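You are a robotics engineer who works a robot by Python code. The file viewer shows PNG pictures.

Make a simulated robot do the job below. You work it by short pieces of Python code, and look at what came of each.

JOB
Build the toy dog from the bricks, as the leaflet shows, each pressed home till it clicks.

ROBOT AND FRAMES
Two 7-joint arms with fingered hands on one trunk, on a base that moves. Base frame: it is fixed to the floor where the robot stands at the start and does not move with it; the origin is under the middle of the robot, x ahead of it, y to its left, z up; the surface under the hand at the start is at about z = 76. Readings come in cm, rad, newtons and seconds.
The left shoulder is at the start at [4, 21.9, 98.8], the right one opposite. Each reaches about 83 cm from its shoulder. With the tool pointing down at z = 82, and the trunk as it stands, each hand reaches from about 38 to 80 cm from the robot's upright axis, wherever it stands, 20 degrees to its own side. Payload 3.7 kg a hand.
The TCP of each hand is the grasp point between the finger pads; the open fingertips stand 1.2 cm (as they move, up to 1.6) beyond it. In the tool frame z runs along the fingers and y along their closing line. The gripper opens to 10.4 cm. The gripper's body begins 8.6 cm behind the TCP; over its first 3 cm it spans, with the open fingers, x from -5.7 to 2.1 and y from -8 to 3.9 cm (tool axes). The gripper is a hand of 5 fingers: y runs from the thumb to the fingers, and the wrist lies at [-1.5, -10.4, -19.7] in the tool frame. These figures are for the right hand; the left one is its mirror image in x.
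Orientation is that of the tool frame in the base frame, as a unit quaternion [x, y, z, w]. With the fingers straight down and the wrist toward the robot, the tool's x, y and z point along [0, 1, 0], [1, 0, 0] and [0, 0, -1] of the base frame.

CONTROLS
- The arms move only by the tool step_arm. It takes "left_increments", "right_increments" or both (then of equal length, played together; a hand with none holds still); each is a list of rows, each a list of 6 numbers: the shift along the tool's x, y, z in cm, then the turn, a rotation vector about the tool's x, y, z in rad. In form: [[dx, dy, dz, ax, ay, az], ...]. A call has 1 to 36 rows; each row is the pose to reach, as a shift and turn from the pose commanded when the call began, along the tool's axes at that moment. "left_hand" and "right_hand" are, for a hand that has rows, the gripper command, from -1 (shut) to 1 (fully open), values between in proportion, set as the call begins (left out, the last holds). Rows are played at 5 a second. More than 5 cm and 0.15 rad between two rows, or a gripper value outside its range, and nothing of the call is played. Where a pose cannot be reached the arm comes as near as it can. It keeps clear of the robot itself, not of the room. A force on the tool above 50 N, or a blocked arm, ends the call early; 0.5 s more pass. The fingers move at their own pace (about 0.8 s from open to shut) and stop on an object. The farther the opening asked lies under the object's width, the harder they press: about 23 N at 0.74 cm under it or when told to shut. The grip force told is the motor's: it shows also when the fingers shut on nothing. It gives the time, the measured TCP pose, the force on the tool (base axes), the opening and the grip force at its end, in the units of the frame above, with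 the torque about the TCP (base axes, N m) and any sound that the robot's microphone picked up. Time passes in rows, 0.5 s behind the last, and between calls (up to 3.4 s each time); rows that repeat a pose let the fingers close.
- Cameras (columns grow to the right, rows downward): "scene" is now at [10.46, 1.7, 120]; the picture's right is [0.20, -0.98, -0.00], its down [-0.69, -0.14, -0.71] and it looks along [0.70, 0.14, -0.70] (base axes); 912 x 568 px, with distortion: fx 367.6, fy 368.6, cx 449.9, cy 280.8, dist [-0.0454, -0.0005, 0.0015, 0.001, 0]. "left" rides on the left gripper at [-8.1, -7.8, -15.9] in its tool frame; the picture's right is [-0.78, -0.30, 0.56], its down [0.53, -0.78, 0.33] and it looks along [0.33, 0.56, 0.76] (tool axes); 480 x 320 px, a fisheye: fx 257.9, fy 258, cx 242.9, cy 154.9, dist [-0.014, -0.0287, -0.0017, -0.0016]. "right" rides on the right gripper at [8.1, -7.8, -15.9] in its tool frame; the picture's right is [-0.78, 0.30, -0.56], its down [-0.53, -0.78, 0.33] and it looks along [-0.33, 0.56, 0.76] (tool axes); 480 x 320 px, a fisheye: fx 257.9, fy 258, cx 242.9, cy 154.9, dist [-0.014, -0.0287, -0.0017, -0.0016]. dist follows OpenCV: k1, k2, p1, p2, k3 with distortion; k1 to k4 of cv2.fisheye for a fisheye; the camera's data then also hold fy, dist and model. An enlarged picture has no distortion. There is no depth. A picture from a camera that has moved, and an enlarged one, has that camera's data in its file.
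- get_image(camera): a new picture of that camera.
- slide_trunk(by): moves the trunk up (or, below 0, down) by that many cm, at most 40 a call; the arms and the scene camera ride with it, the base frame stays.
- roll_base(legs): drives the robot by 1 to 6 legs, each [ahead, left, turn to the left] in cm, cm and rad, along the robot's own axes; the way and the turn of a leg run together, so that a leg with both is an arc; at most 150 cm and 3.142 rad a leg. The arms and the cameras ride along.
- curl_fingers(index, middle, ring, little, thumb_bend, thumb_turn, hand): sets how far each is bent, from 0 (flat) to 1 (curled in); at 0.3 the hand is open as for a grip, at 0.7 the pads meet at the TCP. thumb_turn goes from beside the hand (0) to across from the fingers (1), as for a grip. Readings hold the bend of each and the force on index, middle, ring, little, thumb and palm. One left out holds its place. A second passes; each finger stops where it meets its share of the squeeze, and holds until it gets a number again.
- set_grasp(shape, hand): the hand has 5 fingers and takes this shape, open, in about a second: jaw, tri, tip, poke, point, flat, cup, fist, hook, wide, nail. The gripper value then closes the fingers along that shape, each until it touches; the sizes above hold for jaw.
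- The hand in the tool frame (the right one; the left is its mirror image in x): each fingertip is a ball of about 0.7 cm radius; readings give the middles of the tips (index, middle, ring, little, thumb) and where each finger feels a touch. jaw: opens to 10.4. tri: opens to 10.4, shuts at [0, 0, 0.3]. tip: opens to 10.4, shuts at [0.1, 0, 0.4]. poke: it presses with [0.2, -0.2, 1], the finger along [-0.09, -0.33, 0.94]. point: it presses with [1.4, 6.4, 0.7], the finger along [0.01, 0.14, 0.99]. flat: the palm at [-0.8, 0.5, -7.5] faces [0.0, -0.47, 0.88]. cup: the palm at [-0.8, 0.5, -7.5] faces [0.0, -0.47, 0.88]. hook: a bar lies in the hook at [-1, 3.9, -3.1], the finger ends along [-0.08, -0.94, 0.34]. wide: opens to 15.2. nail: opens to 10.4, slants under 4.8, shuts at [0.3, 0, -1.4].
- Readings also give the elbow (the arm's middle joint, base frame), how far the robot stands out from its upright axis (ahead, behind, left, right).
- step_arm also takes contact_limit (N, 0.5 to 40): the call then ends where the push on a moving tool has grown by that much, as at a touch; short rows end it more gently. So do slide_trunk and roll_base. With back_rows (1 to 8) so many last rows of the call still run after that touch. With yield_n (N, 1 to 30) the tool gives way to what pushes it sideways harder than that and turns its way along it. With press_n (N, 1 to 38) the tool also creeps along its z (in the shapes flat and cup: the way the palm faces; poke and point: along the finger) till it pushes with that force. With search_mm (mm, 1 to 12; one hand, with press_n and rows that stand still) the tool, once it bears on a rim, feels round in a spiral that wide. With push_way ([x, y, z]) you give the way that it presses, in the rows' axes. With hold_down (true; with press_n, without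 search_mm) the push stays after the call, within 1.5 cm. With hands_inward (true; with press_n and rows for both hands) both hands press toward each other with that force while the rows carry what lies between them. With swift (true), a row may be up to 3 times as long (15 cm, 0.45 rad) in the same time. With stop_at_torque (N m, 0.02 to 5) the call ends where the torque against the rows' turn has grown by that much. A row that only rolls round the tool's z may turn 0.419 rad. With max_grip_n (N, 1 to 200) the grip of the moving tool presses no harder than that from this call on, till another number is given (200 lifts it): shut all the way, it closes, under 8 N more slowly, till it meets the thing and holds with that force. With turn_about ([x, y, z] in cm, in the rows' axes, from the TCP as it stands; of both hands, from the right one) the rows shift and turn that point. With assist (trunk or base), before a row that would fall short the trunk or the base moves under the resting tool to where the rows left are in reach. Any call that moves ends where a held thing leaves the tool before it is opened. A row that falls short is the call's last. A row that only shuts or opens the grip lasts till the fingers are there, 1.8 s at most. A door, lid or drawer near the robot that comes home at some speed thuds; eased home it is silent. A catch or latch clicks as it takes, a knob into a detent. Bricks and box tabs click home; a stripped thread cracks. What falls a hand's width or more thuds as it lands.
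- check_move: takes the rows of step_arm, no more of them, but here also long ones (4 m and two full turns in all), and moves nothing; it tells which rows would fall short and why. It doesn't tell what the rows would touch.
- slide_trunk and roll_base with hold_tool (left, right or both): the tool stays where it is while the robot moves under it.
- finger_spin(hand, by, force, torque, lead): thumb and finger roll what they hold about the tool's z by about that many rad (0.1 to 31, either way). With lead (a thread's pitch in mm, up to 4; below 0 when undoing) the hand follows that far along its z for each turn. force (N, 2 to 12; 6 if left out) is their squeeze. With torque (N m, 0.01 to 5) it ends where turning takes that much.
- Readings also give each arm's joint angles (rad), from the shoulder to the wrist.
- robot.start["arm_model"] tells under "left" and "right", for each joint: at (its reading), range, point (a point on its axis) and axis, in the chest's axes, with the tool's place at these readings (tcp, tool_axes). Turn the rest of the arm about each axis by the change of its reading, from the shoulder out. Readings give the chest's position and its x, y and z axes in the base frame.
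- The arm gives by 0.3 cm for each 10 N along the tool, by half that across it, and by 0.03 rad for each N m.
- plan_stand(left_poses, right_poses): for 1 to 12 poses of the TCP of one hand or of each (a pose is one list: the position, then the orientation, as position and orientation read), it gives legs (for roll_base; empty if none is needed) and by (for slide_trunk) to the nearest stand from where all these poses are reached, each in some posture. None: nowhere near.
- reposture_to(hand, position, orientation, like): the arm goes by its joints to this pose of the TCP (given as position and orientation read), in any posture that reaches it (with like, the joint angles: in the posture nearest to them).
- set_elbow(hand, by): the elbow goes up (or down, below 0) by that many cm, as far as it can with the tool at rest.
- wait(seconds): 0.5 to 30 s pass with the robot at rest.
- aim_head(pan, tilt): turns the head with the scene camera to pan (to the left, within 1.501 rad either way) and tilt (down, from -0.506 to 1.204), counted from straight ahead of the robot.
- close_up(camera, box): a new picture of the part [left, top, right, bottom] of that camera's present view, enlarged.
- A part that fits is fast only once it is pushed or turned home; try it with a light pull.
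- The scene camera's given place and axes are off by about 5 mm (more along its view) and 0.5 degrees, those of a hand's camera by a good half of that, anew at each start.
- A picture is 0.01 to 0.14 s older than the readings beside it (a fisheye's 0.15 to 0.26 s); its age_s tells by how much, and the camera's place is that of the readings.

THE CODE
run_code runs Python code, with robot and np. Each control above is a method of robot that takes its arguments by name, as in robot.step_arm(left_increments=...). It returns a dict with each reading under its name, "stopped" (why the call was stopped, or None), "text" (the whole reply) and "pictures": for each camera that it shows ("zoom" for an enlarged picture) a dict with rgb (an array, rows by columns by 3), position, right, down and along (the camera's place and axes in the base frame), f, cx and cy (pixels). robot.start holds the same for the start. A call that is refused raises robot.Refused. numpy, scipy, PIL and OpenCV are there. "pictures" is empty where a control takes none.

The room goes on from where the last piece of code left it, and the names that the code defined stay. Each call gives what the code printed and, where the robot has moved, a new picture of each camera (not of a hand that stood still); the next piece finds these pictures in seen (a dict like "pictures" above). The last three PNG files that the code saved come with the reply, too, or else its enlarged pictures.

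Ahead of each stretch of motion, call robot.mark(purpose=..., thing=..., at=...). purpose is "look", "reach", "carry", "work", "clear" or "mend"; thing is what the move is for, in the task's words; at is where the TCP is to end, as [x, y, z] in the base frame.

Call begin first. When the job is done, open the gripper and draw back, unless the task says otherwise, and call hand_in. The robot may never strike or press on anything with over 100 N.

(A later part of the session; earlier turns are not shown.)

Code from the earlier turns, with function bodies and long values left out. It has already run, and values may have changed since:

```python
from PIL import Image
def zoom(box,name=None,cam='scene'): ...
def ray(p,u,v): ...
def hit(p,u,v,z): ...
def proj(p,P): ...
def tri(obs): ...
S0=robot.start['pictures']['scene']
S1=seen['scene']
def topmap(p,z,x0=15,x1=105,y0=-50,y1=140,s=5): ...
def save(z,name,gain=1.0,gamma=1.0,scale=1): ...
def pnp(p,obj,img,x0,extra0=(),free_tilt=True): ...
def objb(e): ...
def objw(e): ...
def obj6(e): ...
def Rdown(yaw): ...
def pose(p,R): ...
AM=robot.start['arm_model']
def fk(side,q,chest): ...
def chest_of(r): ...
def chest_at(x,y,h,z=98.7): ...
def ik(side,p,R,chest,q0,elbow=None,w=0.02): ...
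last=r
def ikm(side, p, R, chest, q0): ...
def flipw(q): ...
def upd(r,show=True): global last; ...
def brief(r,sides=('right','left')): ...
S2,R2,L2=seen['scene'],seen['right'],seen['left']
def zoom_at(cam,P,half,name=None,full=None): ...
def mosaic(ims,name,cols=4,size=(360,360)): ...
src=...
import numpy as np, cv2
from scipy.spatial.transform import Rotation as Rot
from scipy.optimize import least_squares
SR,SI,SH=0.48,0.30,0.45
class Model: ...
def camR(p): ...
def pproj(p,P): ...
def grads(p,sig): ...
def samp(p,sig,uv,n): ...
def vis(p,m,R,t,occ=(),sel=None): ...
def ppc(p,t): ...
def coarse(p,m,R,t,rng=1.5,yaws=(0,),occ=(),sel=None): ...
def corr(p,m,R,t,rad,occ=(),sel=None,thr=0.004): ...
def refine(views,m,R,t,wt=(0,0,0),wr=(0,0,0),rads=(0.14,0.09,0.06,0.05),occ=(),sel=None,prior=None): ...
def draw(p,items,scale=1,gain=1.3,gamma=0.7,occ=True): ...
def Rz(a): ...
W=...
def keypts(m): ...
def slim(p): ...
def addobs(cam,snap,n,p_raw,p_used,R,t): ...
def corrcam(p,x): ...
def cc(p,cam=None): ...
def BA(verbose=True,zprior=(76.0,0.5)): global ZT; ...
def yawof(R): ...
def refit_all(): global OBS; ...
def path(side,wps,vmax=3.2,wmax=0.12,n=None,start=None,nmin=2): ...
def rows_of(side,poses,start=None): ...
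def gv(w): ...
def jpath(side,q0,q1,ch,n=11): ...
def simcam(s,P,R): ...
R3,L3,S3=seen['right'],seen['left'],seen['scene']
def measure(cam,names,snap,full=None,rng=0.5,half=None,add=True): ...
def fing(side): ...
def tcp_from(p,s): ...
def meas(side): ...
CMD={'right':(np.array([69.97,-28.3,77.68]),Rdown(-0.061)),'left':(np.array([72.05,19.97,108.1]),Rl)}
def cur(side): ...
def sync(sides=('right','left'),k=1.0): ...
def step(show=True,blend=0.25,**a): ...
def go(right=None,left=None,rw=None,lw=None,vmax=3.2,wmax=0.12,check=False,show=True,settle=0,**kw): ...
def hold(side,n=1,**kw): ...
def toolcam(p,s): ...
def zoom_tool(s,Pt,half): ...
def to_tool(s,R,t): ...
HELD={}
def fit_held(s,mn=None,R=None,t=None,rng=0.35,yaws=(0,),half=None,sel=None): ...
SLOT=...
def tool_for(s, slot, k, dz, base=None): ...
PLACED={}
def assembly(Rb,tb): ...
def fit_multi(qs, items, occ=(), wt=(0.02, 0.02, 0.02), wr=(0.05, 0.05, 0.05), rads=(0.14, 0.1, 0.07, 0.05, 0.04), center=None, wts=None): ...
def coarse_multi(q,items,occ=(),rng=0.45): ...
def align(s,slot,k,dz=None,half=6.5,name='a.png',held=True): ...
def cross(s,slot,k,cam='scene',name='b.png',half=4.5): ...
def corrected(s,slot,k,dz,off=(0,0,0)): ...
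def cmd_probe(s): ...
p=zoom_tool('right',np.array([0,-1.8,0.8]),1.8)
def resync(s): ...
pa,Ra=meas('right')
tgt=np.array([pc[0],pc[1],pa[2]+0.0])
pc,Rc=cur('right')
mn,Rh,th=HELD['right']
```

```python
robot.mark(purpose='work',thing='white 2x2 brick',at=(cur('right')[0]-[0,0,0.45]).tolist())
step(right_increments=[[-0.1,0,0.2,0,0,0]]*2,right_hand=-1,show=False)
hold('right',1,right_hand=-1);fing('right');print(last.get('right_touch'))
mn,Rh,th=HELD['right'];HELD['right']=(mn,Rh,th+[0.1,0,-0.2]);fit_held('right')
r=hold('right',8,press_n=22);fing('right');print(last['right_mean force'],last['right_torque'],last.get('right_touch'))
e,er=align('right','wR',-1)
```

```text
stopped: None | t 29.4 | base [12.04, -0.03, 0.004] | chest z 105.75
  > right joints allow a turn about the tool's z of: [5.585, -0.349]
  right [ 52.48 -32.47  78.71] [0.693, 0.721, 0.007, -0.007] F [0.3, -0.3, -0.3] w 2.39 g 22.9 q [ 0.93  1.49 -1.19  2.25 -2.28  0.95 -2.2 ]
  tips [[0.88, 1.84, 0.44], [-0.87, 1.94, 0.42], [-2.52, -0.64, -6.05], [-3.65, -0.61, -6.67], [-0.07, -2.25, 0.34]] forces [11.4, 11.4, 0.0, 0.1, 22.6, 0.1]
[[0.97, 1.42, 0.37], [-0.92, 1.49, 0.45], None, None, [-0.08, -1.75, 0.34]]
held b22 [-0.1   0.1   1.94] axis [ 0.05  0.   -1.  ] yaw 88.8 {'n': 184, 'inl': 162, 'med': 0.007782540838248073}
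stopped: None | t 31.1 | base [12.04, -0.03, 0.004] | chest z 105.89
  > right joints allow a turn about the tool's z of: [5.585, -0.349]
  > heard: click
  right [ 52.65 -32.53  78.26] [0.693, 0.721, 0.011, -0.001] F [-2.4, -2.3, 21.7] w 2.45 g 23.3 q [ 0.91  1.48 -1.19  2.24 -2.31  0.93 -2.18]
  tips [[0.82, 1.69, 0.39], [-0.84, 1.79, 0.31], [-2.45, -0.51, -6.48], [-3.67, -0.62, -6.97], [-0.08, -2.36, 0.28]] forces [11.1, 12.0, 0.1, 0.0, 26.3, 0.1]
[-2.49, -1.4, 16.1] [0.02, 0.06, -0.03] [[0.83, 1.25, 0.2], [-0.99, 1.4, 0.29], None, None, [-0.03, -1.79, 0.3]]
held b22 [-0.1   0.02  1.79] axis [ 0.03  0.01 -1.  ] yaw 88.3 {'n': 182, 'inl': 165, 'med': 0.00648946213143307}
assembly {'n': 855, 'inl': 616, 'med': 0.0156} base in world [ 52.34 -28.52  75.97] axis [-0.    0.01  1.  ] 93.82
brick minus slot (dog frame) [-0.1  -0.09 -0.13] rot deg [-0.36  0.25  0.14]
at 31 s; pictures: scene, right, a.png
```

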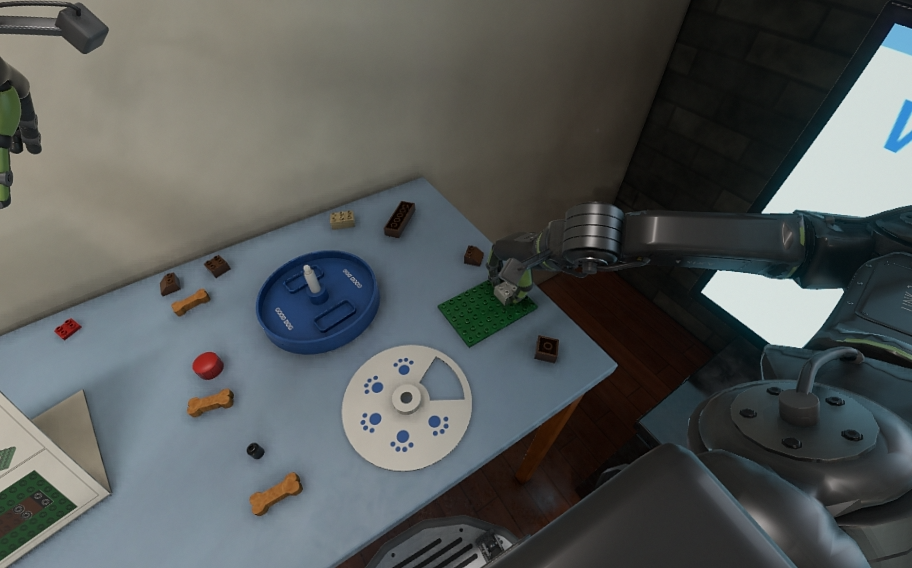

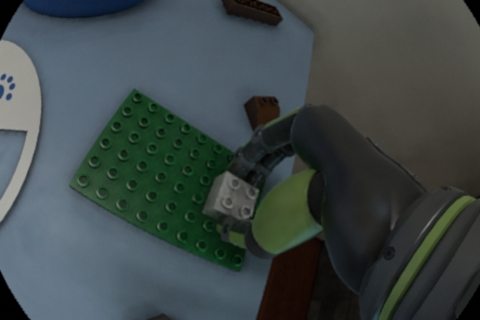

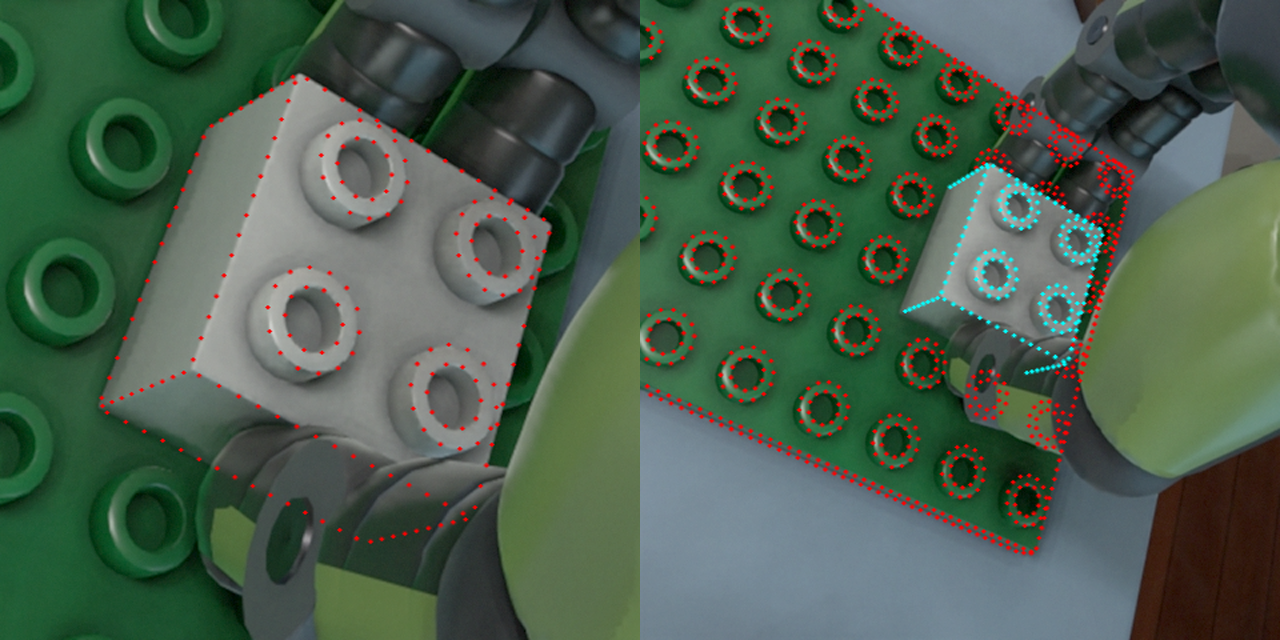

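```python
def unload(s,up=0.05):
    resync(s);pa,Ra=meas(s);pc,Rc=cur(s);tgt=np.array([pc[0],pc[1],pa[2]+up])
    return step(**{s+'_increments':rows_of(s,[(pc+(tgt-pc)*0.6,Rc),(tgt,Rc)])})
def release(s,w,wps,wait=1,**kw):
    rows=[[0]*6]*wait+rows_of(s,path(s,wps,**kw));HELD.pop(s,None)
    return step(**{s+'_increments':rows+[rows[-1]],s+'_hand':gv(w)})
PLACED['wR']=('b22',-1)
robot.mark(purpose='clear',thing='white 2x2 brick',at=[52.5,-32,90])
unload('right')
pc,Rc=cur('right')
release('right',5.2,[(pc+[0,0,3],Rc),(np.array([55,-30,90]),Rdown(0.03))])
def find_assembly(cam,half=8,rng=0.6,name=None,full=None):
    Rb,tb=W['base'][1:];top=max([SLOT[s][2] for s in PLACED]+[0])
    p=zoom_at(cam,tb+[0,0,1+top/2],half,full=full);q=cc(p)
    tb=tb+coarse_multi(q,assembly(Rb,tb),rng=rng)
    dR,dt,c,inf=fit_multi([q],assembly(Rb,tb),wt=(.02,.02,.3),wr=(3,3,.05));Rb,tb=dR*Rb,c+dR.apply(tb-c)+dt
    print(cam,'base',tb,round(np.degrees(yawof(Rb)),2),inf)
    if name: Image.fromarray(draw(q,assembly(Rb,tb))).save(name)
    return Rb,tb,q
Rb1,tb1,q1=find_assembly('scene',name='a.png');Rb2,tb2,q2=find_assembly('right',name='b.png')
```

```text
stopped: None | t 32.0 | base [12.05, -0.03, 0.004] | chest z 105.76
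  > right joints allow a turn about the tool's z of: [5.585, -0.349]
  right [ 52.49 -32.57  78.38] [0.693, 0.721, 0.009, -0.007] F [-0.5, -0.2, 0.0] w 2.37 g 23.1 q [ 0.92  1.49 -1.19  2.25 -2.29  0.94 -2.19]
stopped: None | t 34.9 | base [12.04, -0.03, 0.004] | chest z 105.77
  > right joints allow a turn about the tool's z of: [5.585, -0.349]
  right [ 55.07 -29.96  90.18] [0.695, 0.719, -0.002, -0.005] F [0.1, -0.6, 0.7] w 5.24 g 0.0 q [ 1.17  1.33 -0.97  2.23 -1.98  1.36 -2.3 ]
scene base [ 52.12 -28.52  75.9 ] 93.7 {'n': 1677, 'inl': 1365, 'med': 0.0115}
right base [ 52.21 -28.51  75.95] 93.75 {'n': 1664, 'inl': 1101, 'med': 0.0168}
at 35 s; pictures: scene, right, a.png, b.png
```

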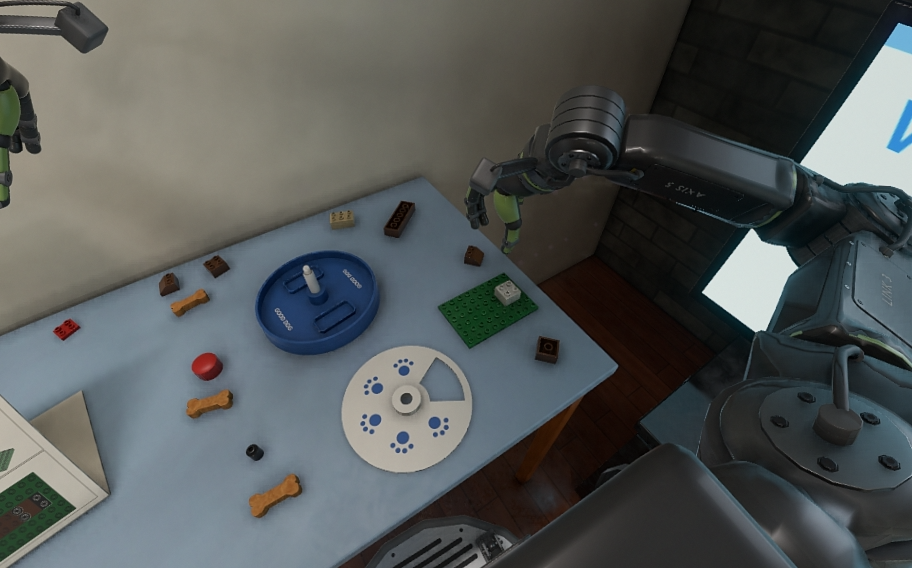

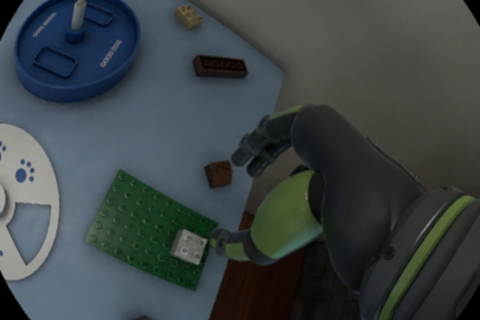

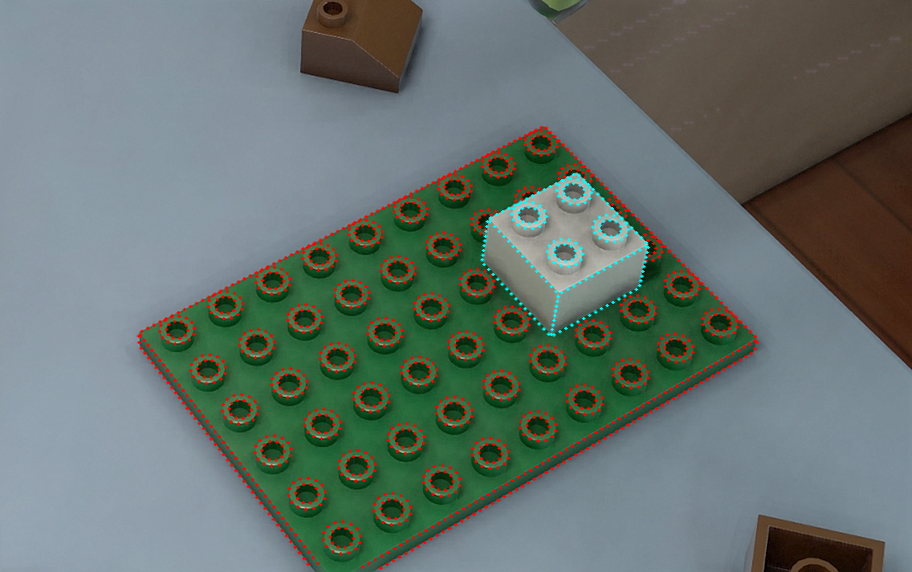

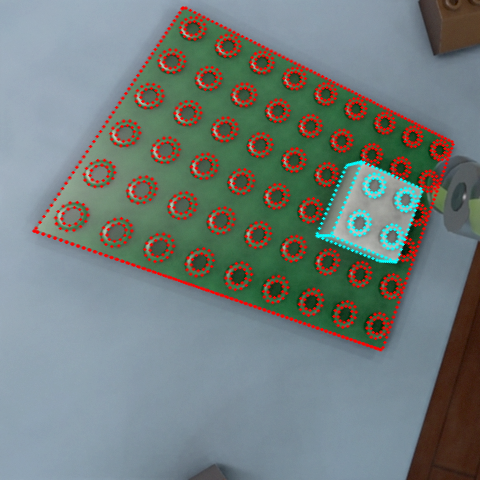

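```python
W['base']=('base',Rz(np.radians(93.72)),np.array([52.17,-28.52,75.92]))
src2=src.replace("a,b=nx*0.8-0.01,ny*0.8-0.01","a,b=nx*0.8-GAP,ny*0.8-GAP").replace("n=max(2,int(L/step))","n=max(2,int(round(L/0.32))*2 if L>1 else 3)")
GAP=0.01
exec(src2)
def mk(x):
    global GAP,SR,SI,SH
    GAP,h,SR,SI,SH,hb=x
    return Model(9,6,hb,under=False),Model(2,2,h)
tw=tb1+Rb1.apply([-3,0,1.3])
qs=[(cc(zoom_at('scene',tw,3.2)),Rb1,tb1),(cc(zoom_at('right',tw,3.6)),Rb2,tb2),(q1,Rb1,tb1),(q2,Rb2,tb2)]
x=np.array([0.01,1.92,.48,.30,.45,.6]);poses=np.zeros((2,6))
def idx_of(m,P): return np.array([np.argmin(np.abs(m.P-p).sum(1)) for p in P])
for it,rad in enumerate((0.07,0.05,0.04,0.035)):
    mb,mw=mk(x);C=[]
    for j,(q,Rb,tb) in enumerate(qs):
        Rb=Rot.from_rotvec(poses[j%2,3:])*Rb;tb=tb+poses[j%2,:3]
        its=[(mb,Rb,tb),(mw,Rb,tb+Rb.apply([-4,0,x[5]]))]
        for i in (0,1):
            if j>=2 and i==1: continue
            Pl,uv,n=corr(q,*its[i],rad,[its[1-i]]);C.append((j,i,idx_of(its[i][0],Pl),uv,n))
    def res(y):
        ms=mk(y[:6]);e=[]
        for j,i,ix,uv,n in C:
            q,Rb,tb=qs[j];pp=y[6+6*(j%2):12+6*(j%2)];Rb=Rot.from_rotvec(pp[3:])*Rb;tb=tb+pp[:3]
            P=ms[i].P[ix]+([-4,0,y[5]] if i else 0)
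            e.append(((pproj(q,Rb.apply(P)+tb)-uv)*n).sum(1)/ppc(q,tb)*(2 if i else 1))
        return np.concatenate(e)
    s=least_squares(res,np.r_[x,poses.ravel()],loss='cauchy',f_scale=0.02);x=s.x[:6];poses=s.x[6:].reshape(2,6);print(np.round(x,3),np.median(np.abs(s.fun)))
```

```text
[0.03 1.93 0.46 0.29 0.42 0.6 ] 0.00672422459651787
[0.03 1.93 0.46 0.29 0.42 0.6 ] 0.006703862814704776
[0.03 1.93 0.46 0.29 0.42 0.6 ] 0.006650258579994847
[0.03 1.93 0.46 0.29 0.42 0.6 ] 0.006699502001063754
at 35 s; pictures: 161_zoom.png, 163_zoom.png
```

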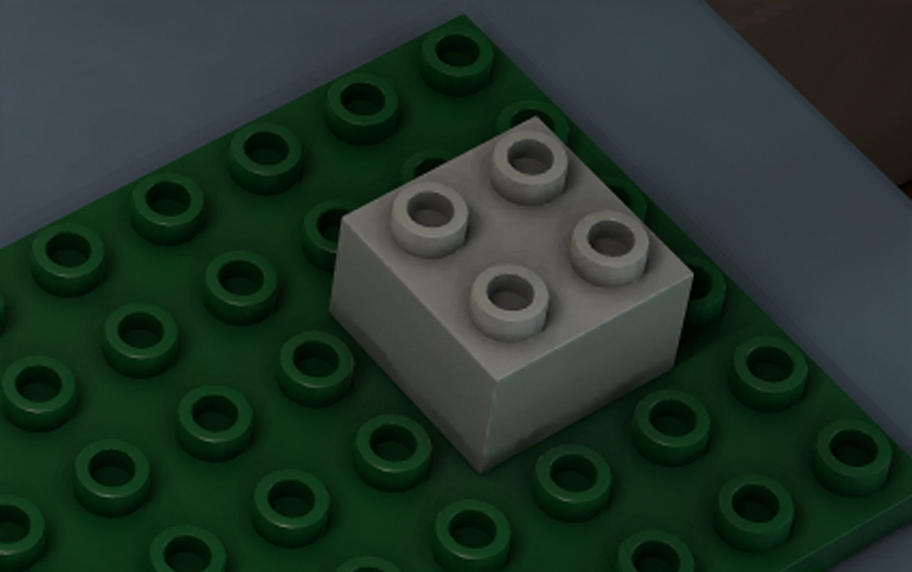

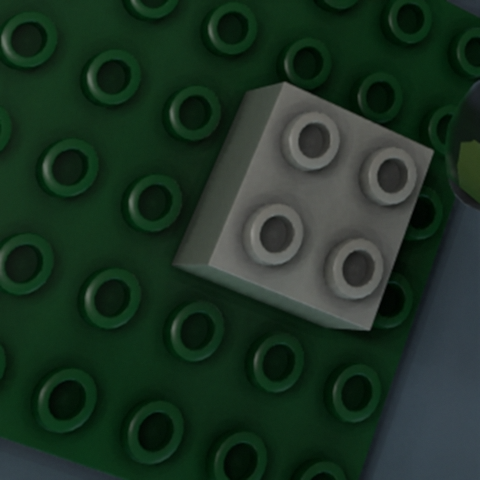

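```python
GAP,SR,SI,SH=0.03,0.46,0.29,0.42
MOD=dict(base=Model(9,6,0.6,under=False),b22=Model(2,2,1.92),b26=Model(6,2,1.92),b23=Model(3,2,1.92),slope=Model(2,2,1.92,'slope'),p22=Model(2,2,0.64),p12=Model(1,2,0.64),ear=Model(1,1,1.92,'round'))
LF=np.array([[50.6,29.7,76],[39.9,70.3,76],[65,33.15,102.4]])
def d_leaf(P):
    P=np.atleast_2d(P);u=LF[1]-LF[0];v=LF[2]-LF[0];Q=P-LF[0]
    a=np.clip(Q@u/(u@u),0,1);b=np.clip(Q@v/(v@v),0,1)
    return np.linalg.norm(Q-a[:,None]*u-b[:,None]*v,axis=1)
def d_wall(P): P=np.atleast_2d(P);return (92.6-0.054*P[:,1])-P[:,0]
def spheres(side,pts,P,R,w=4.4):
    sh,el,wr=pts[1],pts[3],pts[5];S=[]
    for s in np.linspace(0,1,7): S.append((*(sh+(el-sh)*s),6.0))
    for s in np.linspace(0.15,1,8): S.append((*(el+(wr-el)*s),4.6 if s>0.9 else 4.2))
    m=1 if side=='right' else -1
    for x,y,z,r in[(-1.5,-7,-15.3,4.3),(-1.7,-3.5,-11.5,4.0),(-1.7,0.5,-9,3.3),(0.8,3.3,-7,1.4),(-1,3.5,-7,1.4),(-4,2.5,-7,1.6),(0.9,w/2+2,-3.5,1.1),(-0.9,w/2+2,-3.5,1.1),(0,-w/2-1.8,-4,1.5),(8.6,-8.6,-17,2.6),(4,-9.5,-18,1.5)]:
        S.append((*(P+R.apply([m*x,y,z])),r))
    return np.array(S)
def clear(side,pts,P,R):
    S=spheres(side,pts,P,R);return (d_leaf(S[:,:3])-S[:,3]).min(),(d_wall(S[:,:3])-S[:,3]).min()
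def swivel_set(side,P,R,ch,q0):
    out=[];sg=1 if side=='left' else -1
    for el in ([0,sg*30,-10],[0,sg*30,10],[0,sg*20,30],[0,0,40]):
        sh=fk(side,q0,ch)[2][1];mid=(sh+P+R.apply([0,-10.4,-19.7]))/2
        q,e,pts=ik(side,P,R,ch,q0,elbow=mid+ch[1]@np.array(el,float),w=0.002)
        lo,hi=np.array(AM[side]['range']).T
        out.append((q,e,np.minimum(q-lo,hi-q).min(),pts))
    return out
qL=np.array(last['left_joint angles']);qR=np.array(last['right_joint angles'])
Pw=W['white2'][2]+[0,0,2.0]
for st in[(18,42,0,123),(18,40,-.35,123),(17,35,-.5,123),(17,25,-.35,123),(17,45,-.5,123)]:
    print(st)
    for q,e,mg,pts in swivel_set('left',Pw,Rdown(np.radians(10)),chest_at(*st),qL):
        print('   e%.1f m%.2f'%(e,mg),q,'elbow',pts[3],'clear',np.array(clear('left',pts,Pw,Rdown(np.radians(10)))))
print('placing')
for st in[(10,-8,-.5,106),(12,-8,-.5,106),(8,-12,-.35,106),(10,-5,-.7,106),(6,-20,-.2,106),(10,-15,-.5,106),(5,-12,-.5,106)]:
    row=[]
    for s,p,yw in[('left',[52,-26,78.5],3.7),('left',[52.2,-32.5,81],3.7),('left',[52.2,-29,90],3.7),('right',[52.2,-29,82],3.7),('right',[40.3,-31.5,78],-44),('right',[40.3,-31.5,78],46),('left',[40.3,-31.5,78],-44),('left',[85.2,11.7,78],22)]:
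        q,e,mg,pts=ikm(s,np.array(p),Rdown(np.radians(yw)),chest_at(*st),qL if s=='left' else qR);row.append(f'{s[0]} e{e:.1f} m{mg:.2f}')
    print(st,' | '.join(row))
```

```text
(18, 42, 0, 123)
   e0.0 m0.81 [ 0.97  0.41 -1.25  0.89  0.59 -0.8   0.9 ] elbow [ 46.87  74.9  106.86] clear [-2.17  0.55]
   e0.0 m0.67 [ 1.24  0.41 -1.9   0.89  0.9  -0.62  1.19] elbow [ 49.82  74.89 112.74] clear [1.46 0.55]
   e0.0 m0.00 [ 1.46  0.25 -2.56  0.89  1.23 -0.37  1.49] elbow [ 52.46  70.71 117.94] clear [4.16 0.55]
   e0.0 m0.00 [ 1.46  0.25 -2.57  0.89  1.23 -0.37  1.49] elbow [ 52.47  70.68 117.96] clear [4.17 0.55]
(18, 40, -0.35, 123)
   e0.0 m1.17 [ 0.66  0.98 -1.03  1.32  0.55 -0.84  1.14] elbow [ 49.57  78.78 108.56] clear [-0.5   0.55]
   e0.0 m0.50 [ 1.3   0.99 -2.06  1.32  0.66 -0.61  1.62] elbow [ 54.78  77.03 117.12] clear [5.52 0.55]
   e0.0 m0.00 [ 1.56  0.84 -2.57  1.32  0.63 -0.47  1.97] elbow [ 57.58  73.26 121.16] clear [7.28 0.55]
   e0.0 m0.00 [ 1.56  0.84 -2.57  1.32  0.63 -0.47  1.97] elbow [ 57.58  73.26 121.16] clear [7.28 0.55]
(17, 35, -0.5, 123)
   e0.0 m1.17 [ 0.26  1.19 -0.69  1.34  0.63 -0.69  1.11] elbow [ 49.06  75.5  111.04] clear [0.46 0.55]
   e0.0 m0.26 [ 1.41  1.23 -2.3   1.34  0.59 -0.44  1.74] elbow [ 55.24  72.52 119.77] clear [5.92 0.55]
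   e0.0 m0.00 [ 1.56  1.16 -2.57  1.34  0.52 -0.39  1.94] elbow [ 56.59  70.96 121.27] clear [6.71 0.55]
   e0.0 m0.00 [ 1.56  1.16 -2.57  1.34  0.52 -0.39  1.94] elbow [ 56.6   70.96 121.27] clear [6.71 0.55]
(17, 25, -0.35, 123)
   e0.0 m1.00 [ 0.54  1.1  -0.86  1.03  0.95 -0.56  0.62] elbow [ 46.22  66.95 110.14] clear [-1.35  0.55]
   e0.0 m0.43 [ 1.27  1.12 -2.14  1.03  1.13 -0.26  1.07] elbow [ 51.11  65.48 117.53] clear [3.05 0.55]
   e0.0 m0.00 [ 1.47  1.03 -2.57  1.03  1.01 -0.13  1.43] elbow [ 53.31  63.34 119.67] clear [4.32 0.55]
   e0.0 m0.00 [ 1.47  1.03 -2.57  1.03  1.01 -0.13  1.43] elbow [ 53.31  63.34 119.67] clear [4.32 0.55]
(17, 45, -0.5, 123)
   e0.0 m1.10 [ 0.52  1.07 -0.94  1.42  0.5  -0.89  1.3 ] elbow [ 52.06  81.66 109.32] clear [1.75 0.55]
   e0.0 m0.43 [ 1.34  1.09 -2.14  1.42  0.6  -0.68  1.79] elbow [ 57.64  78.82 118.24] clear [7.15 0.55]
   e0.0 m0.00 [ 1.58  0.96 -2.57  1.42  0.58 -0.57  2.06] elbow [ 59.78  75.48 121.51] clear [8.26 0.55]
   e0.0 m0.00 [ 1.58  0.96 -2.57  1.42  0.58 -0.57  2.06] elbow [ 59.78  75.48 121.51] clear [8.26 0.55]
placing
(10, -8, -0.5, 106) l e0.0 m0.50 | l e0.0 m0.44 | l e0.0 m0.50 | r e0.0 m0.58 | r e0.0 m0.28 | r e0.1 m0.00 | l e0.0 m0.46 | l e0.0 m0.88
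(12, -8, -0.5, 106) l e0.0 m0.50 | l e0.0 m0.41 | l e0.0 m0.50 | r e0.0 m0.55 | r e0.0 m0.20 | r e0.0 m0.00 | l e0.0 m0.44 | l e0.0 m0.81
(8, -12, -0.35, 106) l e0.0 m0.50 | l e0.0 m0.43 | l e0.0 m0.50 | r e0.0 m0.51 | r e0.0 m0.27 | r e0.0 m0.31 | l e0.0 m0.45 | l e0.0 m0.88
(10, -5, -0.7, 106) l e0.0 m0.47 | l e0.0 m0.50 | l e0.0 m0.49 | r e0.0 m0.57 | r e0.0 m0.42 | r e2.3 m0.00 | l e0.0 m0.42 | l e0.0 m0.71
(6, -20, -0.2, 106) l e0.0 m0.50 | l e0.0 m0.50 | l e0.0 m0.50 | r e0.0 m0.50 | r e0.0 m0.36 | r e0.0 m0.26 | l e0.0 m0.34 | l e0.6 m0.11
(10, -15, -0.5, 106) l e0.0 m0.40 | l e0.0 m0.50 | l e0.0 m0.48 | r e0.0 m0.58 | r e0.0 m0.34 | r e0.0 m0.36 | l e0.0 m0.21 | l e0.0 m0.79
(5, -12, -0.5, 106) l e0.0 m0.50 | l e0.0 m0.50 | l e0.0 m0.50 | r e0.0 m0.57 | r e0.0 m0.49 | r e0.0 m0.02 | l e0.0 m0.39 | l e0.0 m0.85
at 35 s; pictures: none, as the robot has not moved
```

```python
def wallwarp(p,cam,d,y0,y1,z0,z1,s=3):
    ys=np.arange(y1,y0,-1/s);zs=np.arange(z1,z0,-1/s);Y,Z=np.meshgrid(ys,zs)
    P=np.c_[(91.6+d-0.054*Y).ravel(),Y.ravel(),Z.ravel()];uv=proj(cc(p,cam),P).astype(np.float32).reshape(Y.shape+(2,))
    g=cv2.remap(p['rgb'],uv[...,0],uv[...,1],cv2.INTER_LINEAR).astype(np.float32).mean(2);g=np.log(g+1)
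    return cv2.GaussianBlur(g,(0,0),2.5)-cv2.GaussianBlur(g,(0,0),10)
pairs=[((S2,'scene'),(L3,'left'),(5,30,84,100)),((S0,'scene'),(L3,'left'),(0,25,84,105)),((S2,'scene'),(R2,'right'),(0,28,84,104)),((S0,'scene'),(L2,'left'),(-10,24,84,104)),((L2,'left'),(R2,'right'),(0,28,84,104))]
for a,b,reg in pairs:
    sc=[]
    for d in np.arange(-3,10,1.):
        A=wallwarp(*a,d,*reg)[8:-8,8:-8];B=wallwarp(*b,d,*reg)[8:-8,8:-8];sc.append(np.corrcoef(A.ravel(),B.ravel())[0,1])
    print(np.array(sc),np.arange(-3,10,1.)[np.argmax(sc)])
ims=[np.clip(128+wallwarp(*a,2,*pairs[0][2])*4000,0,255).astype(np.uint8)[...,None].repeat(3,2) for a in [(S2,'scene'),(L3,'left'),(S0,'scene'),(L2,'left'),(R2,'right')]]
mosaic(ims,'b.png',5,(260,200))
zw=zoom([500,200,640,320],'a.png')
```

```text
[0.13 0.26 0.32 0.35 0.36 0.38 0.39 0.43 0.45 0.48 0.51 0.53 0.55] 9.0
[0.08 0.11 0.15 0.18 0.21 0.23 0.25 0.26 0.27 0.28 0.28 0.28 0.28] 9.0
[-0.08 -0.08 -0.08 -0.07 -0.06 -0.04 -0.02 -0.01 -0.03 -0.06 -0.11 -0.14 -0.15] 4.0
[-0.02 -0.02 -0.03 -0.03 -0.04 -0.03 -0.04 -0.04 -0.03 -0.03 -0.03 -0.03 -0.04] -3.0
[-0.13 -0.16 -0.19 -0.21 -0.21 -0.21 -0.2  -0.2  -0.19 -0.18 -0.16 -0.15 -0.14] -3.0
at 35 s; pictures: b.png, a.png
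```

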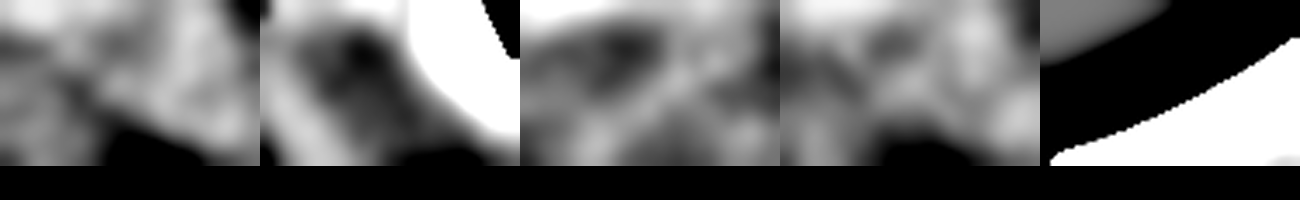

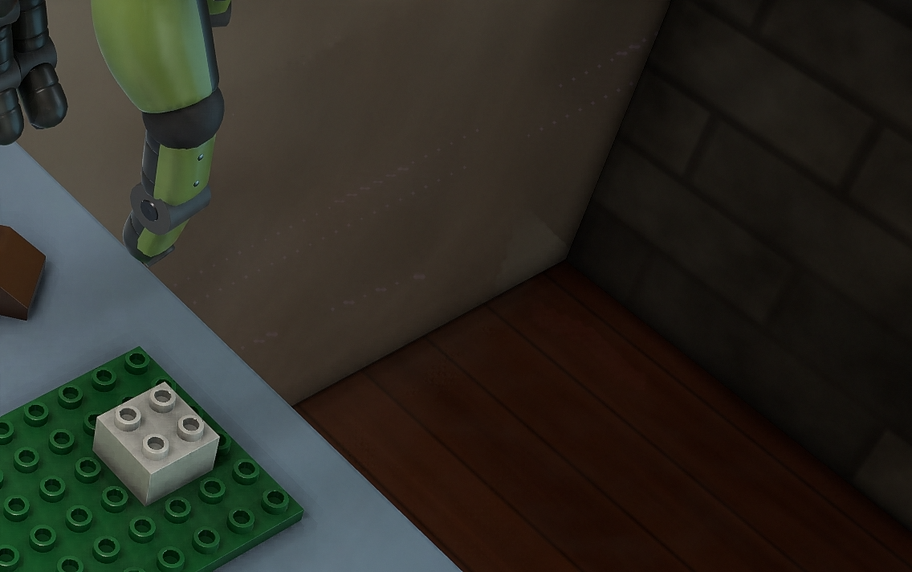

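```python
q=cc(zw,'scene')
for uv in[(296,405),(430,333),(566,259),(912,520)]:
    P=hit(q,*uv,0);print(P,'behind table edge line by',P[0]-(91.6-0.054*P[1]))
q=cc(S1,'scene')
print(ray(q,354,60)[1])
print(tri([(cc(S0,'scene'),143,95),(cc(L3,'left'),168,268)]))
```

```text
[ 97.71 -91.11   0.  ] behind table edge line by 1.1932021514279967
[  98.73 -108.59    0.  ] behind table edge line by 1.270936529854012
[  99.95 -127.8     0.  ] behind table edge line by 1.4523569366721745
[  59.53 -131.2     0.  ] behind table edge line by -39.153513150356765
[ 0.34  0.93 -0.1 ]
(array([85.28, 90.22, 94.5 ]), [np.float64(0.04224038898608403), np.float64(0.0422403889860512)])
at 35 s; pictures: none, as the robot has not moved
```

```python
Pc,Rc=cur('right')
def grid_on(q,R,P,xplane,name,scale=1.5,ys=range(-7,8),zs=range(-12,3)):
    a=draw(q,[],scale,1.5,0.55)
    for y in ys:
        for z_ in zs:
            u,v=pproj(q,(R.apply([xplane,y,z_])+P)[None])[0]*scale
            c=(255,0,0) if (y%5==0 or z_%5==0) else (0,255,255)
            cv2.circle(a,(int(u),int(v)),2,c,-1)
            if z_ in(0,-5,-10) : cv2.putText(a,f'{y}' if y else f'z{z_}',(int(u)+3,int(v)-3),0,0.45,(255,255,0),1)
    Image.fromarray(a).save(name)
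q=toolcam(zoom_tool('right',np.array([0.9,2,-4]),5.5),'right');grid_on(q,Rot.identity(),np.zeros(3),0.9,'a.png',2)
q=cc(zoom_at('scene',Pc+Rc.apply([0,1,-4]),6));grid_on(q,Rc,Pc,0.9,'b.png',1.3)
```

```text
at 35 s; pictures: a.png, b.png
```

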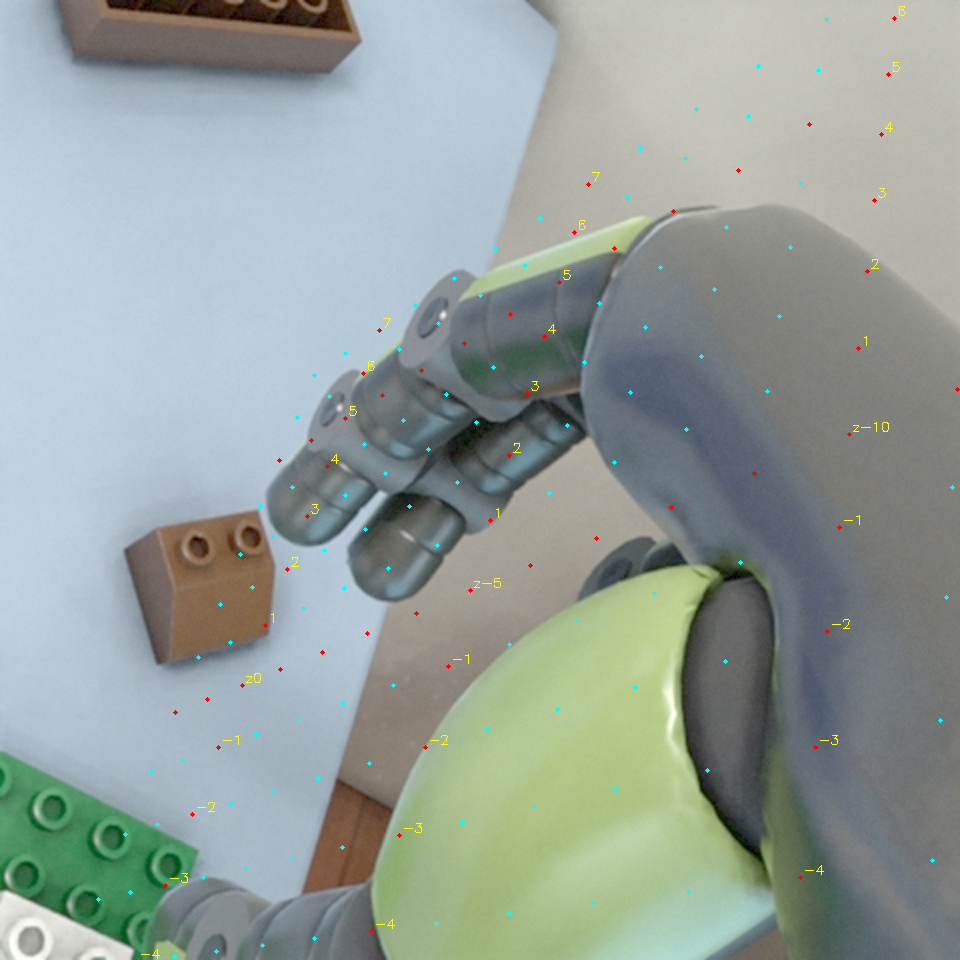

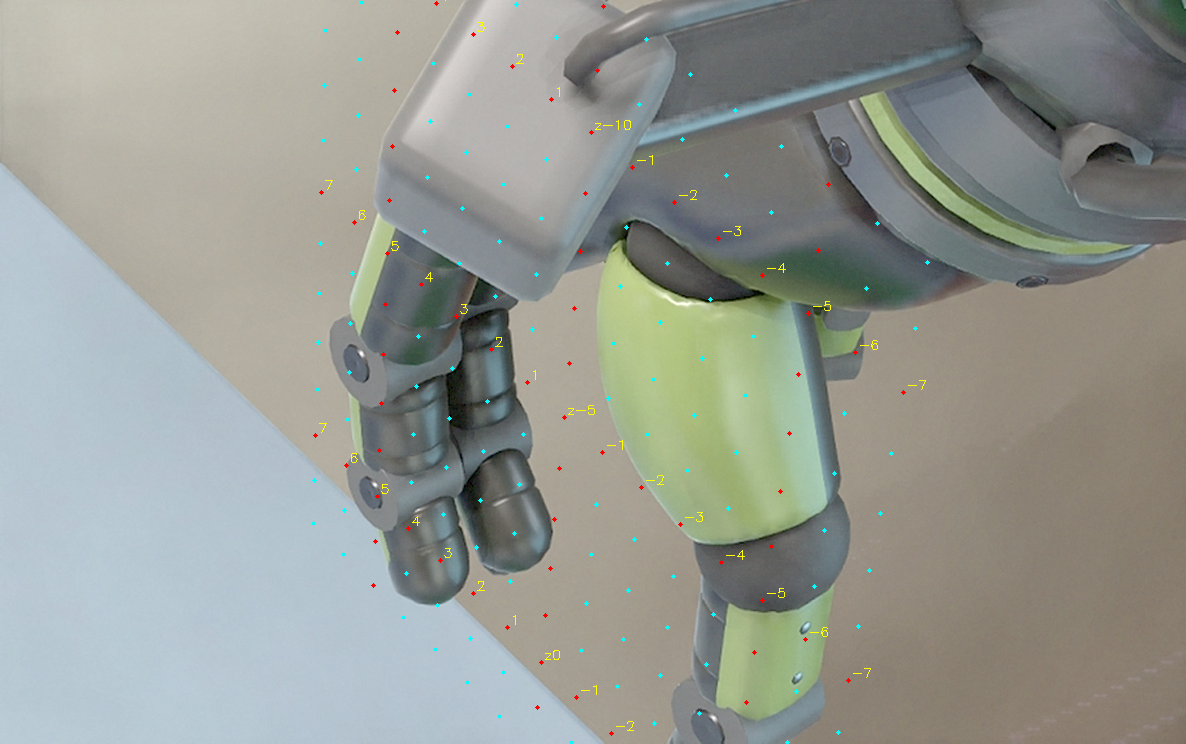

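```python
def base_now(): return np.array(last['robot x, y, heading'],float)
def leg_to(x,y,h):
    b=base_now();d=Rz(-b[2]).apply([x-b[0],y-b[1],0])[:2];th=h-b[2]
    if abs(th)<1e-3: return [float(d[0]),float(d[1]),float(th)]
    M=np.array([[np.sin(th),-(1-np.cos(th))],[1-np.cos(th),np.sin(th)]])/th
    a=np.linalg.solve(M,d);return [float(a[0]),float(a[1]),float(th)]
def after_ride():
    for s in('right','left'):
        p,R=meas(s);CMD[s]=(p,R)
    for s in('right','left'): resync(s)
def drive(x,y,h,**kw):
    r=upd(robot.roll_base(legs=[leg_to(x,y,h)],**kw));after_ride();return r
def trunk(by,**kw):
    r=upd(robot.slide_trunk(by=float(by),**kw));after_ride();return r
def via_base(P,R,st):
    # the pose now that becomes (P,R) once the base stands at st
    b=base_now();T=Rz(b[2]-st[2]);return T.apply(np.array(P,float)-[st[0],st[1],0])+[b[0],b[1],0],T*R
robot.mark(purpose='reach',thing='second white 2x2 brick',at=[83.2,64.6,78])
upd(robot.set_grasp(shape='tri',hand='left'),False)
trunk(16)
ST=(18,47,-0.5)
P,R=via_base([77,62,111],Rdown(np.radians(10)),ST);print(P)
go(left=[(P,R)],check=True)
```

```text
stopped: None | t 38.3 | base [12.04, -0.03, 0.004] | chest z 121.75
  right [ 54.97 -30.01 106.01] [0.697, 0.717, -0.002, -0.005] F [-0.1, 0.6, 0.5] w 5.24 g 0.0 q [ 1.2   1.34 -1.    2.23 -1.98  1.36 -2.3 ]
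  left [ 72.13  19.85 124.19] [0.69, 0.69, 0.153, -0.156] F [-0.9, 0.2, 0.3] w 10.2 g 0.0 q [ 2.03  0.45 -1.6   1.31  1.18 -1.66  0.62]
[ 56.46  41.6  111.  ]
11 rows; ['every row is in reach']
at 38 s; pictures: scene, right, left
```

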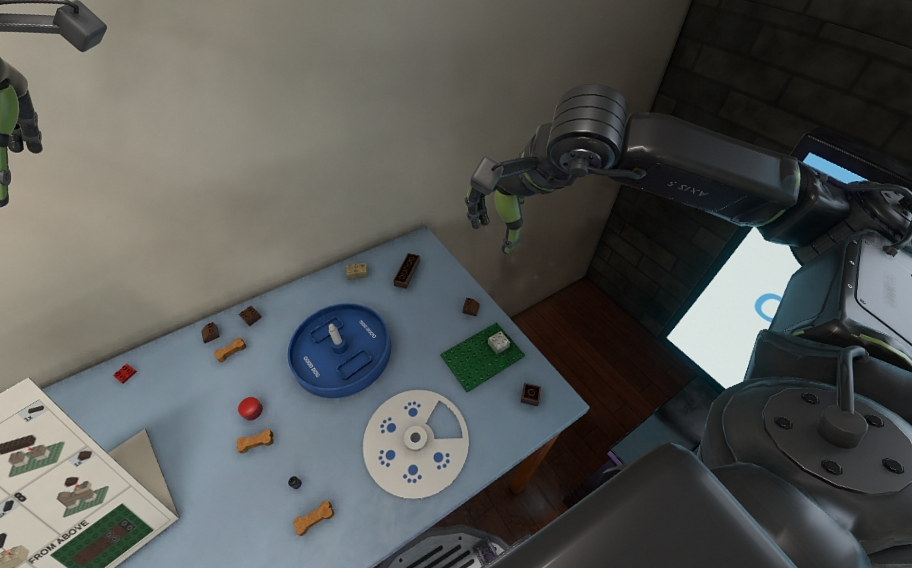

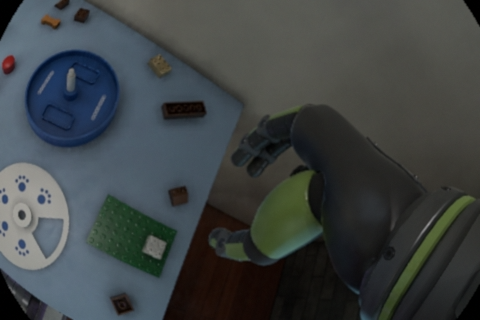

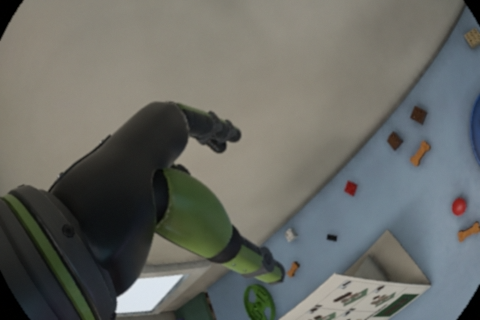

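```python
mosaic(measure('left',['white2','black','red'],5,rng=0.8),'a.png',3,(420,420))
go(left=[(P,R)],lw=4.6)
print(last['left_elbow'])
drive(*ST)
upd(robot.aim_head(pan=0.75,tilt=0.8),False);print(last['left_elbow'],last['stands out'])
```

```text
left white2 [82.99 64.7  75.79] d [-0.19  0.06 -0.09] -170.8 {'n': 229, 'inl': 121, 'med': 0.02343078814958782}
left black [75.11 50.74 75.83] d [-0.2   0.16 -0.05] -35.5 {'n': 145, 'inl': 89, 'med': 0.013641338174728687}
left red [83.44 37.98 75.85] d [-0.17  0.14 -0.03] 32.7 {'n': 205, 'inl': 151, 'med': 0.013552893107755244}
stopped: None | t 41.0 | base [12.04, -0.03, 0.004] | chest z 121.84
  > left joints allow a turn about the tool's z of: [3.491, -2.094]
  left [ 56.47  41.59 110.7 ] [0.431, 0.902, -0.002, 0.001] F [0.4, -0.8, 0.5] w 4.54 g 0.1 q [ 1.83  1.38 -1.55  2.04  1.11 -1.62  1.28]
[23.72, 52.58, 124.21]
stopped: None | t 44.5 | base [18.74, 46.31, -0.524] | chest z 121.85
  right [ 40.71  -1.1  106.11] [0.859, 0.512, -0.002, -0.004] F [-0.1, -0.2, -0.2] w 5.24 g 0.1 q [ 1.2   1.33 -1.    2.23 -1.98  1.35 -2.3 ]
  left [ 77.81  59.98 110.7 ] [0.65, 0.76, -0.002, 0.0] F [0.6, -0.4, -0.6] w 4.54 g 0.1 q [ 1.83  1.38 -1.55  2.04  1.11 -1.62  1.28]
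[54.92, 86.02, 124.19] [49.9, 30.2, 59.3, 59.5]
at 46 s; pictures: scene, right, left, a.png
```

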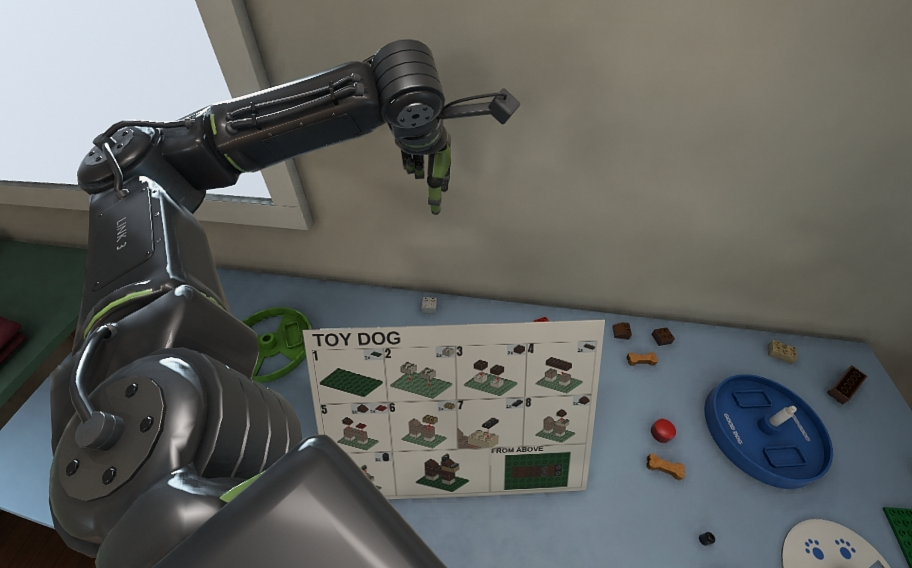

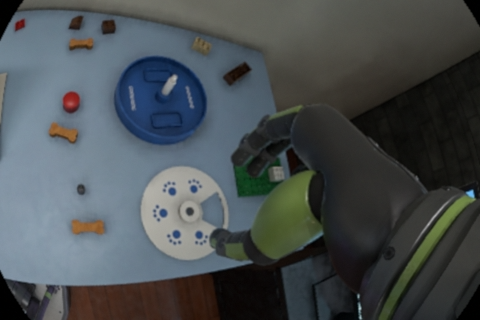

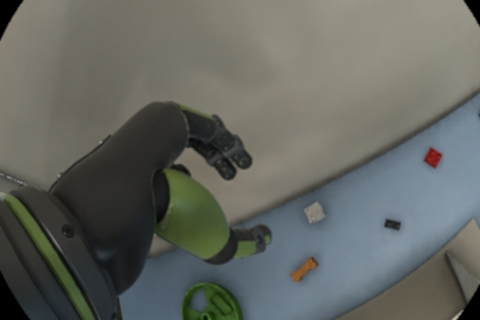

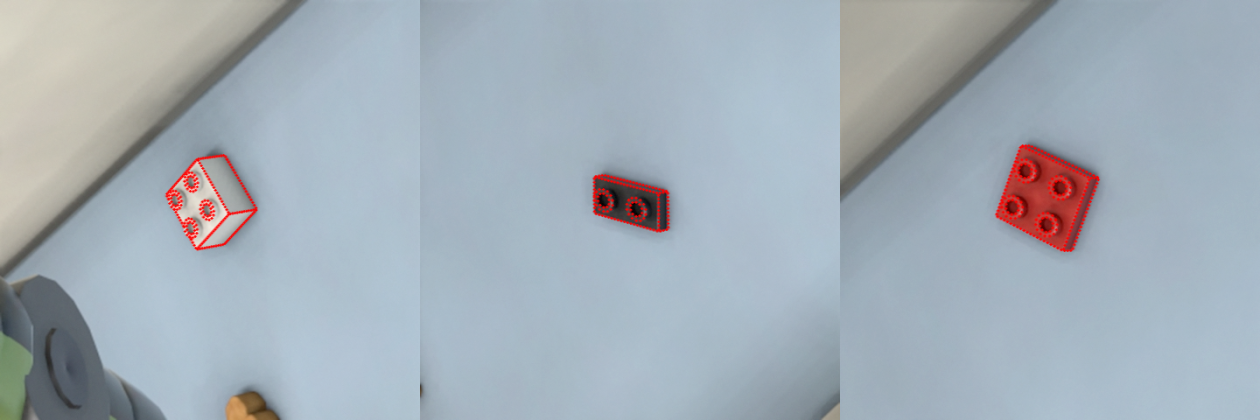

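```python
ims=measure('left',['white2','black','red'],6,rng=1.0)+measure('scene',['white2','br22','tan','earA'],6,rng=1.0)+measure('right',['tan','br26'],6,rng=1.0)
mosaic(ims,'a.png',5,(300,300))
Sx=cc(seen['scene'],'scene')
print('leaf top corners',hit(Sx,604,320,102.4),hit(Sx,303,330,102.4))
qL=np.array(last['left_joint angles']);ch=chest_of(last)
Pw=W['white2'][2]+[0,0,2.0];Rw_=Rdown(np.radians(9.5))
q=qL
for zz in (105,98,91,84,78):
    Pz=np.array([Pw[0]-2*(zz>80),Pw[1],zz]);q,e,pts=ik('left',Pz,Rw_,ch,q);print(zz,q,round(e,2),'elbow',pts[3],np.array(clear('left',pts,Pz,Rw_)))
```

```text
left white2 [83.2  64.26 75.71] d [ 0.03 -0.38 -0.17] -170.7 {'n': 251, 'inl': 172, 'med': 0.016969567332508147}
left black [75.34 50.35 75.78] d [ 0.03 -0.23 -0.1 ] -35.5 {'n': 143, 'inl': 103, 'med': 0.0144134265864333}
left red [83.62 37.67 75.81] d [ 0.01 -0.16 -0.07] 32.7 {'n': 225, 'inl': 207, 'med': 0.007225862442146521}
scene white2 [83.16 64.34 75.81] d [-0.02 -0.3  -0.07] -171.0 {'n': 241, 'inl': 226, 'med': 0.008922752311247888}
scene br22 [85.2  11.61 75.8 ] d [-0.   -0.07 -0.08] 22.2 {'n': 249, 'inl': 246, 'med': 0.00569827325293731}
scene tan [ 86.24 -13.86  75.88] d [-0.07 -0.   -0.  ] -107.4 {'n': 318, 'inl': 307, 'med': 0.005335071396318447}
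scene earA [46.67 11.05 75.89] d [-0.03 -0.01  0.01] 26.7 {'n': 63, 'inl': 57, 'med': 0.009073197365464762}
right tan [ 86.19 -13.83  75.85] d [-0.12  0.03 -0.03] -107.5 {'n': 311, 'inl': 254, 'med': 0.014490845263337946}
right br26 [ 80.09 -24.59  78.08] d [-0.02 -0.03 -0.17] -45.8 {'n': 562, 'inl': 439, 'med': 0.013103708493323667}
leaf top corners [ 64.91  33.05 102.4 ] [ 54.38  73.64 102.4 ]
105 [ 1.72  1.47 -1.64  1.94  1.02 -1.39  1.2 ] 0.0 elbow [ 53.09  87.83 122.53] [16.23  2.55]
98 [ 1.6   1.47 -1.74  1.94  0.89 -1.22  1.32] 0.0 elbow [ 53.24  87.71 121.69] [14.87  2.55]
91 [ 1.46  1.42 -1.83  1.88  0.75 -1.07  1.47] 0.0 elbow [ 54.35  86.71 120.65] [11.15  2.55]
84 [ 1.32  1.32 -1.89  1.77  0.61 -0.93  1.64] 0.0 elbow [ 56.06  84.86 118.9 ] [8.07 2.55]
78 [ 1.2   1.19 -1.91  1.55  0.55 -0.79  1.73] 0.0 elbow [ 58.12  81.84 116.34] [7.34 0.55]
at 46 s; pictures: a.png
```

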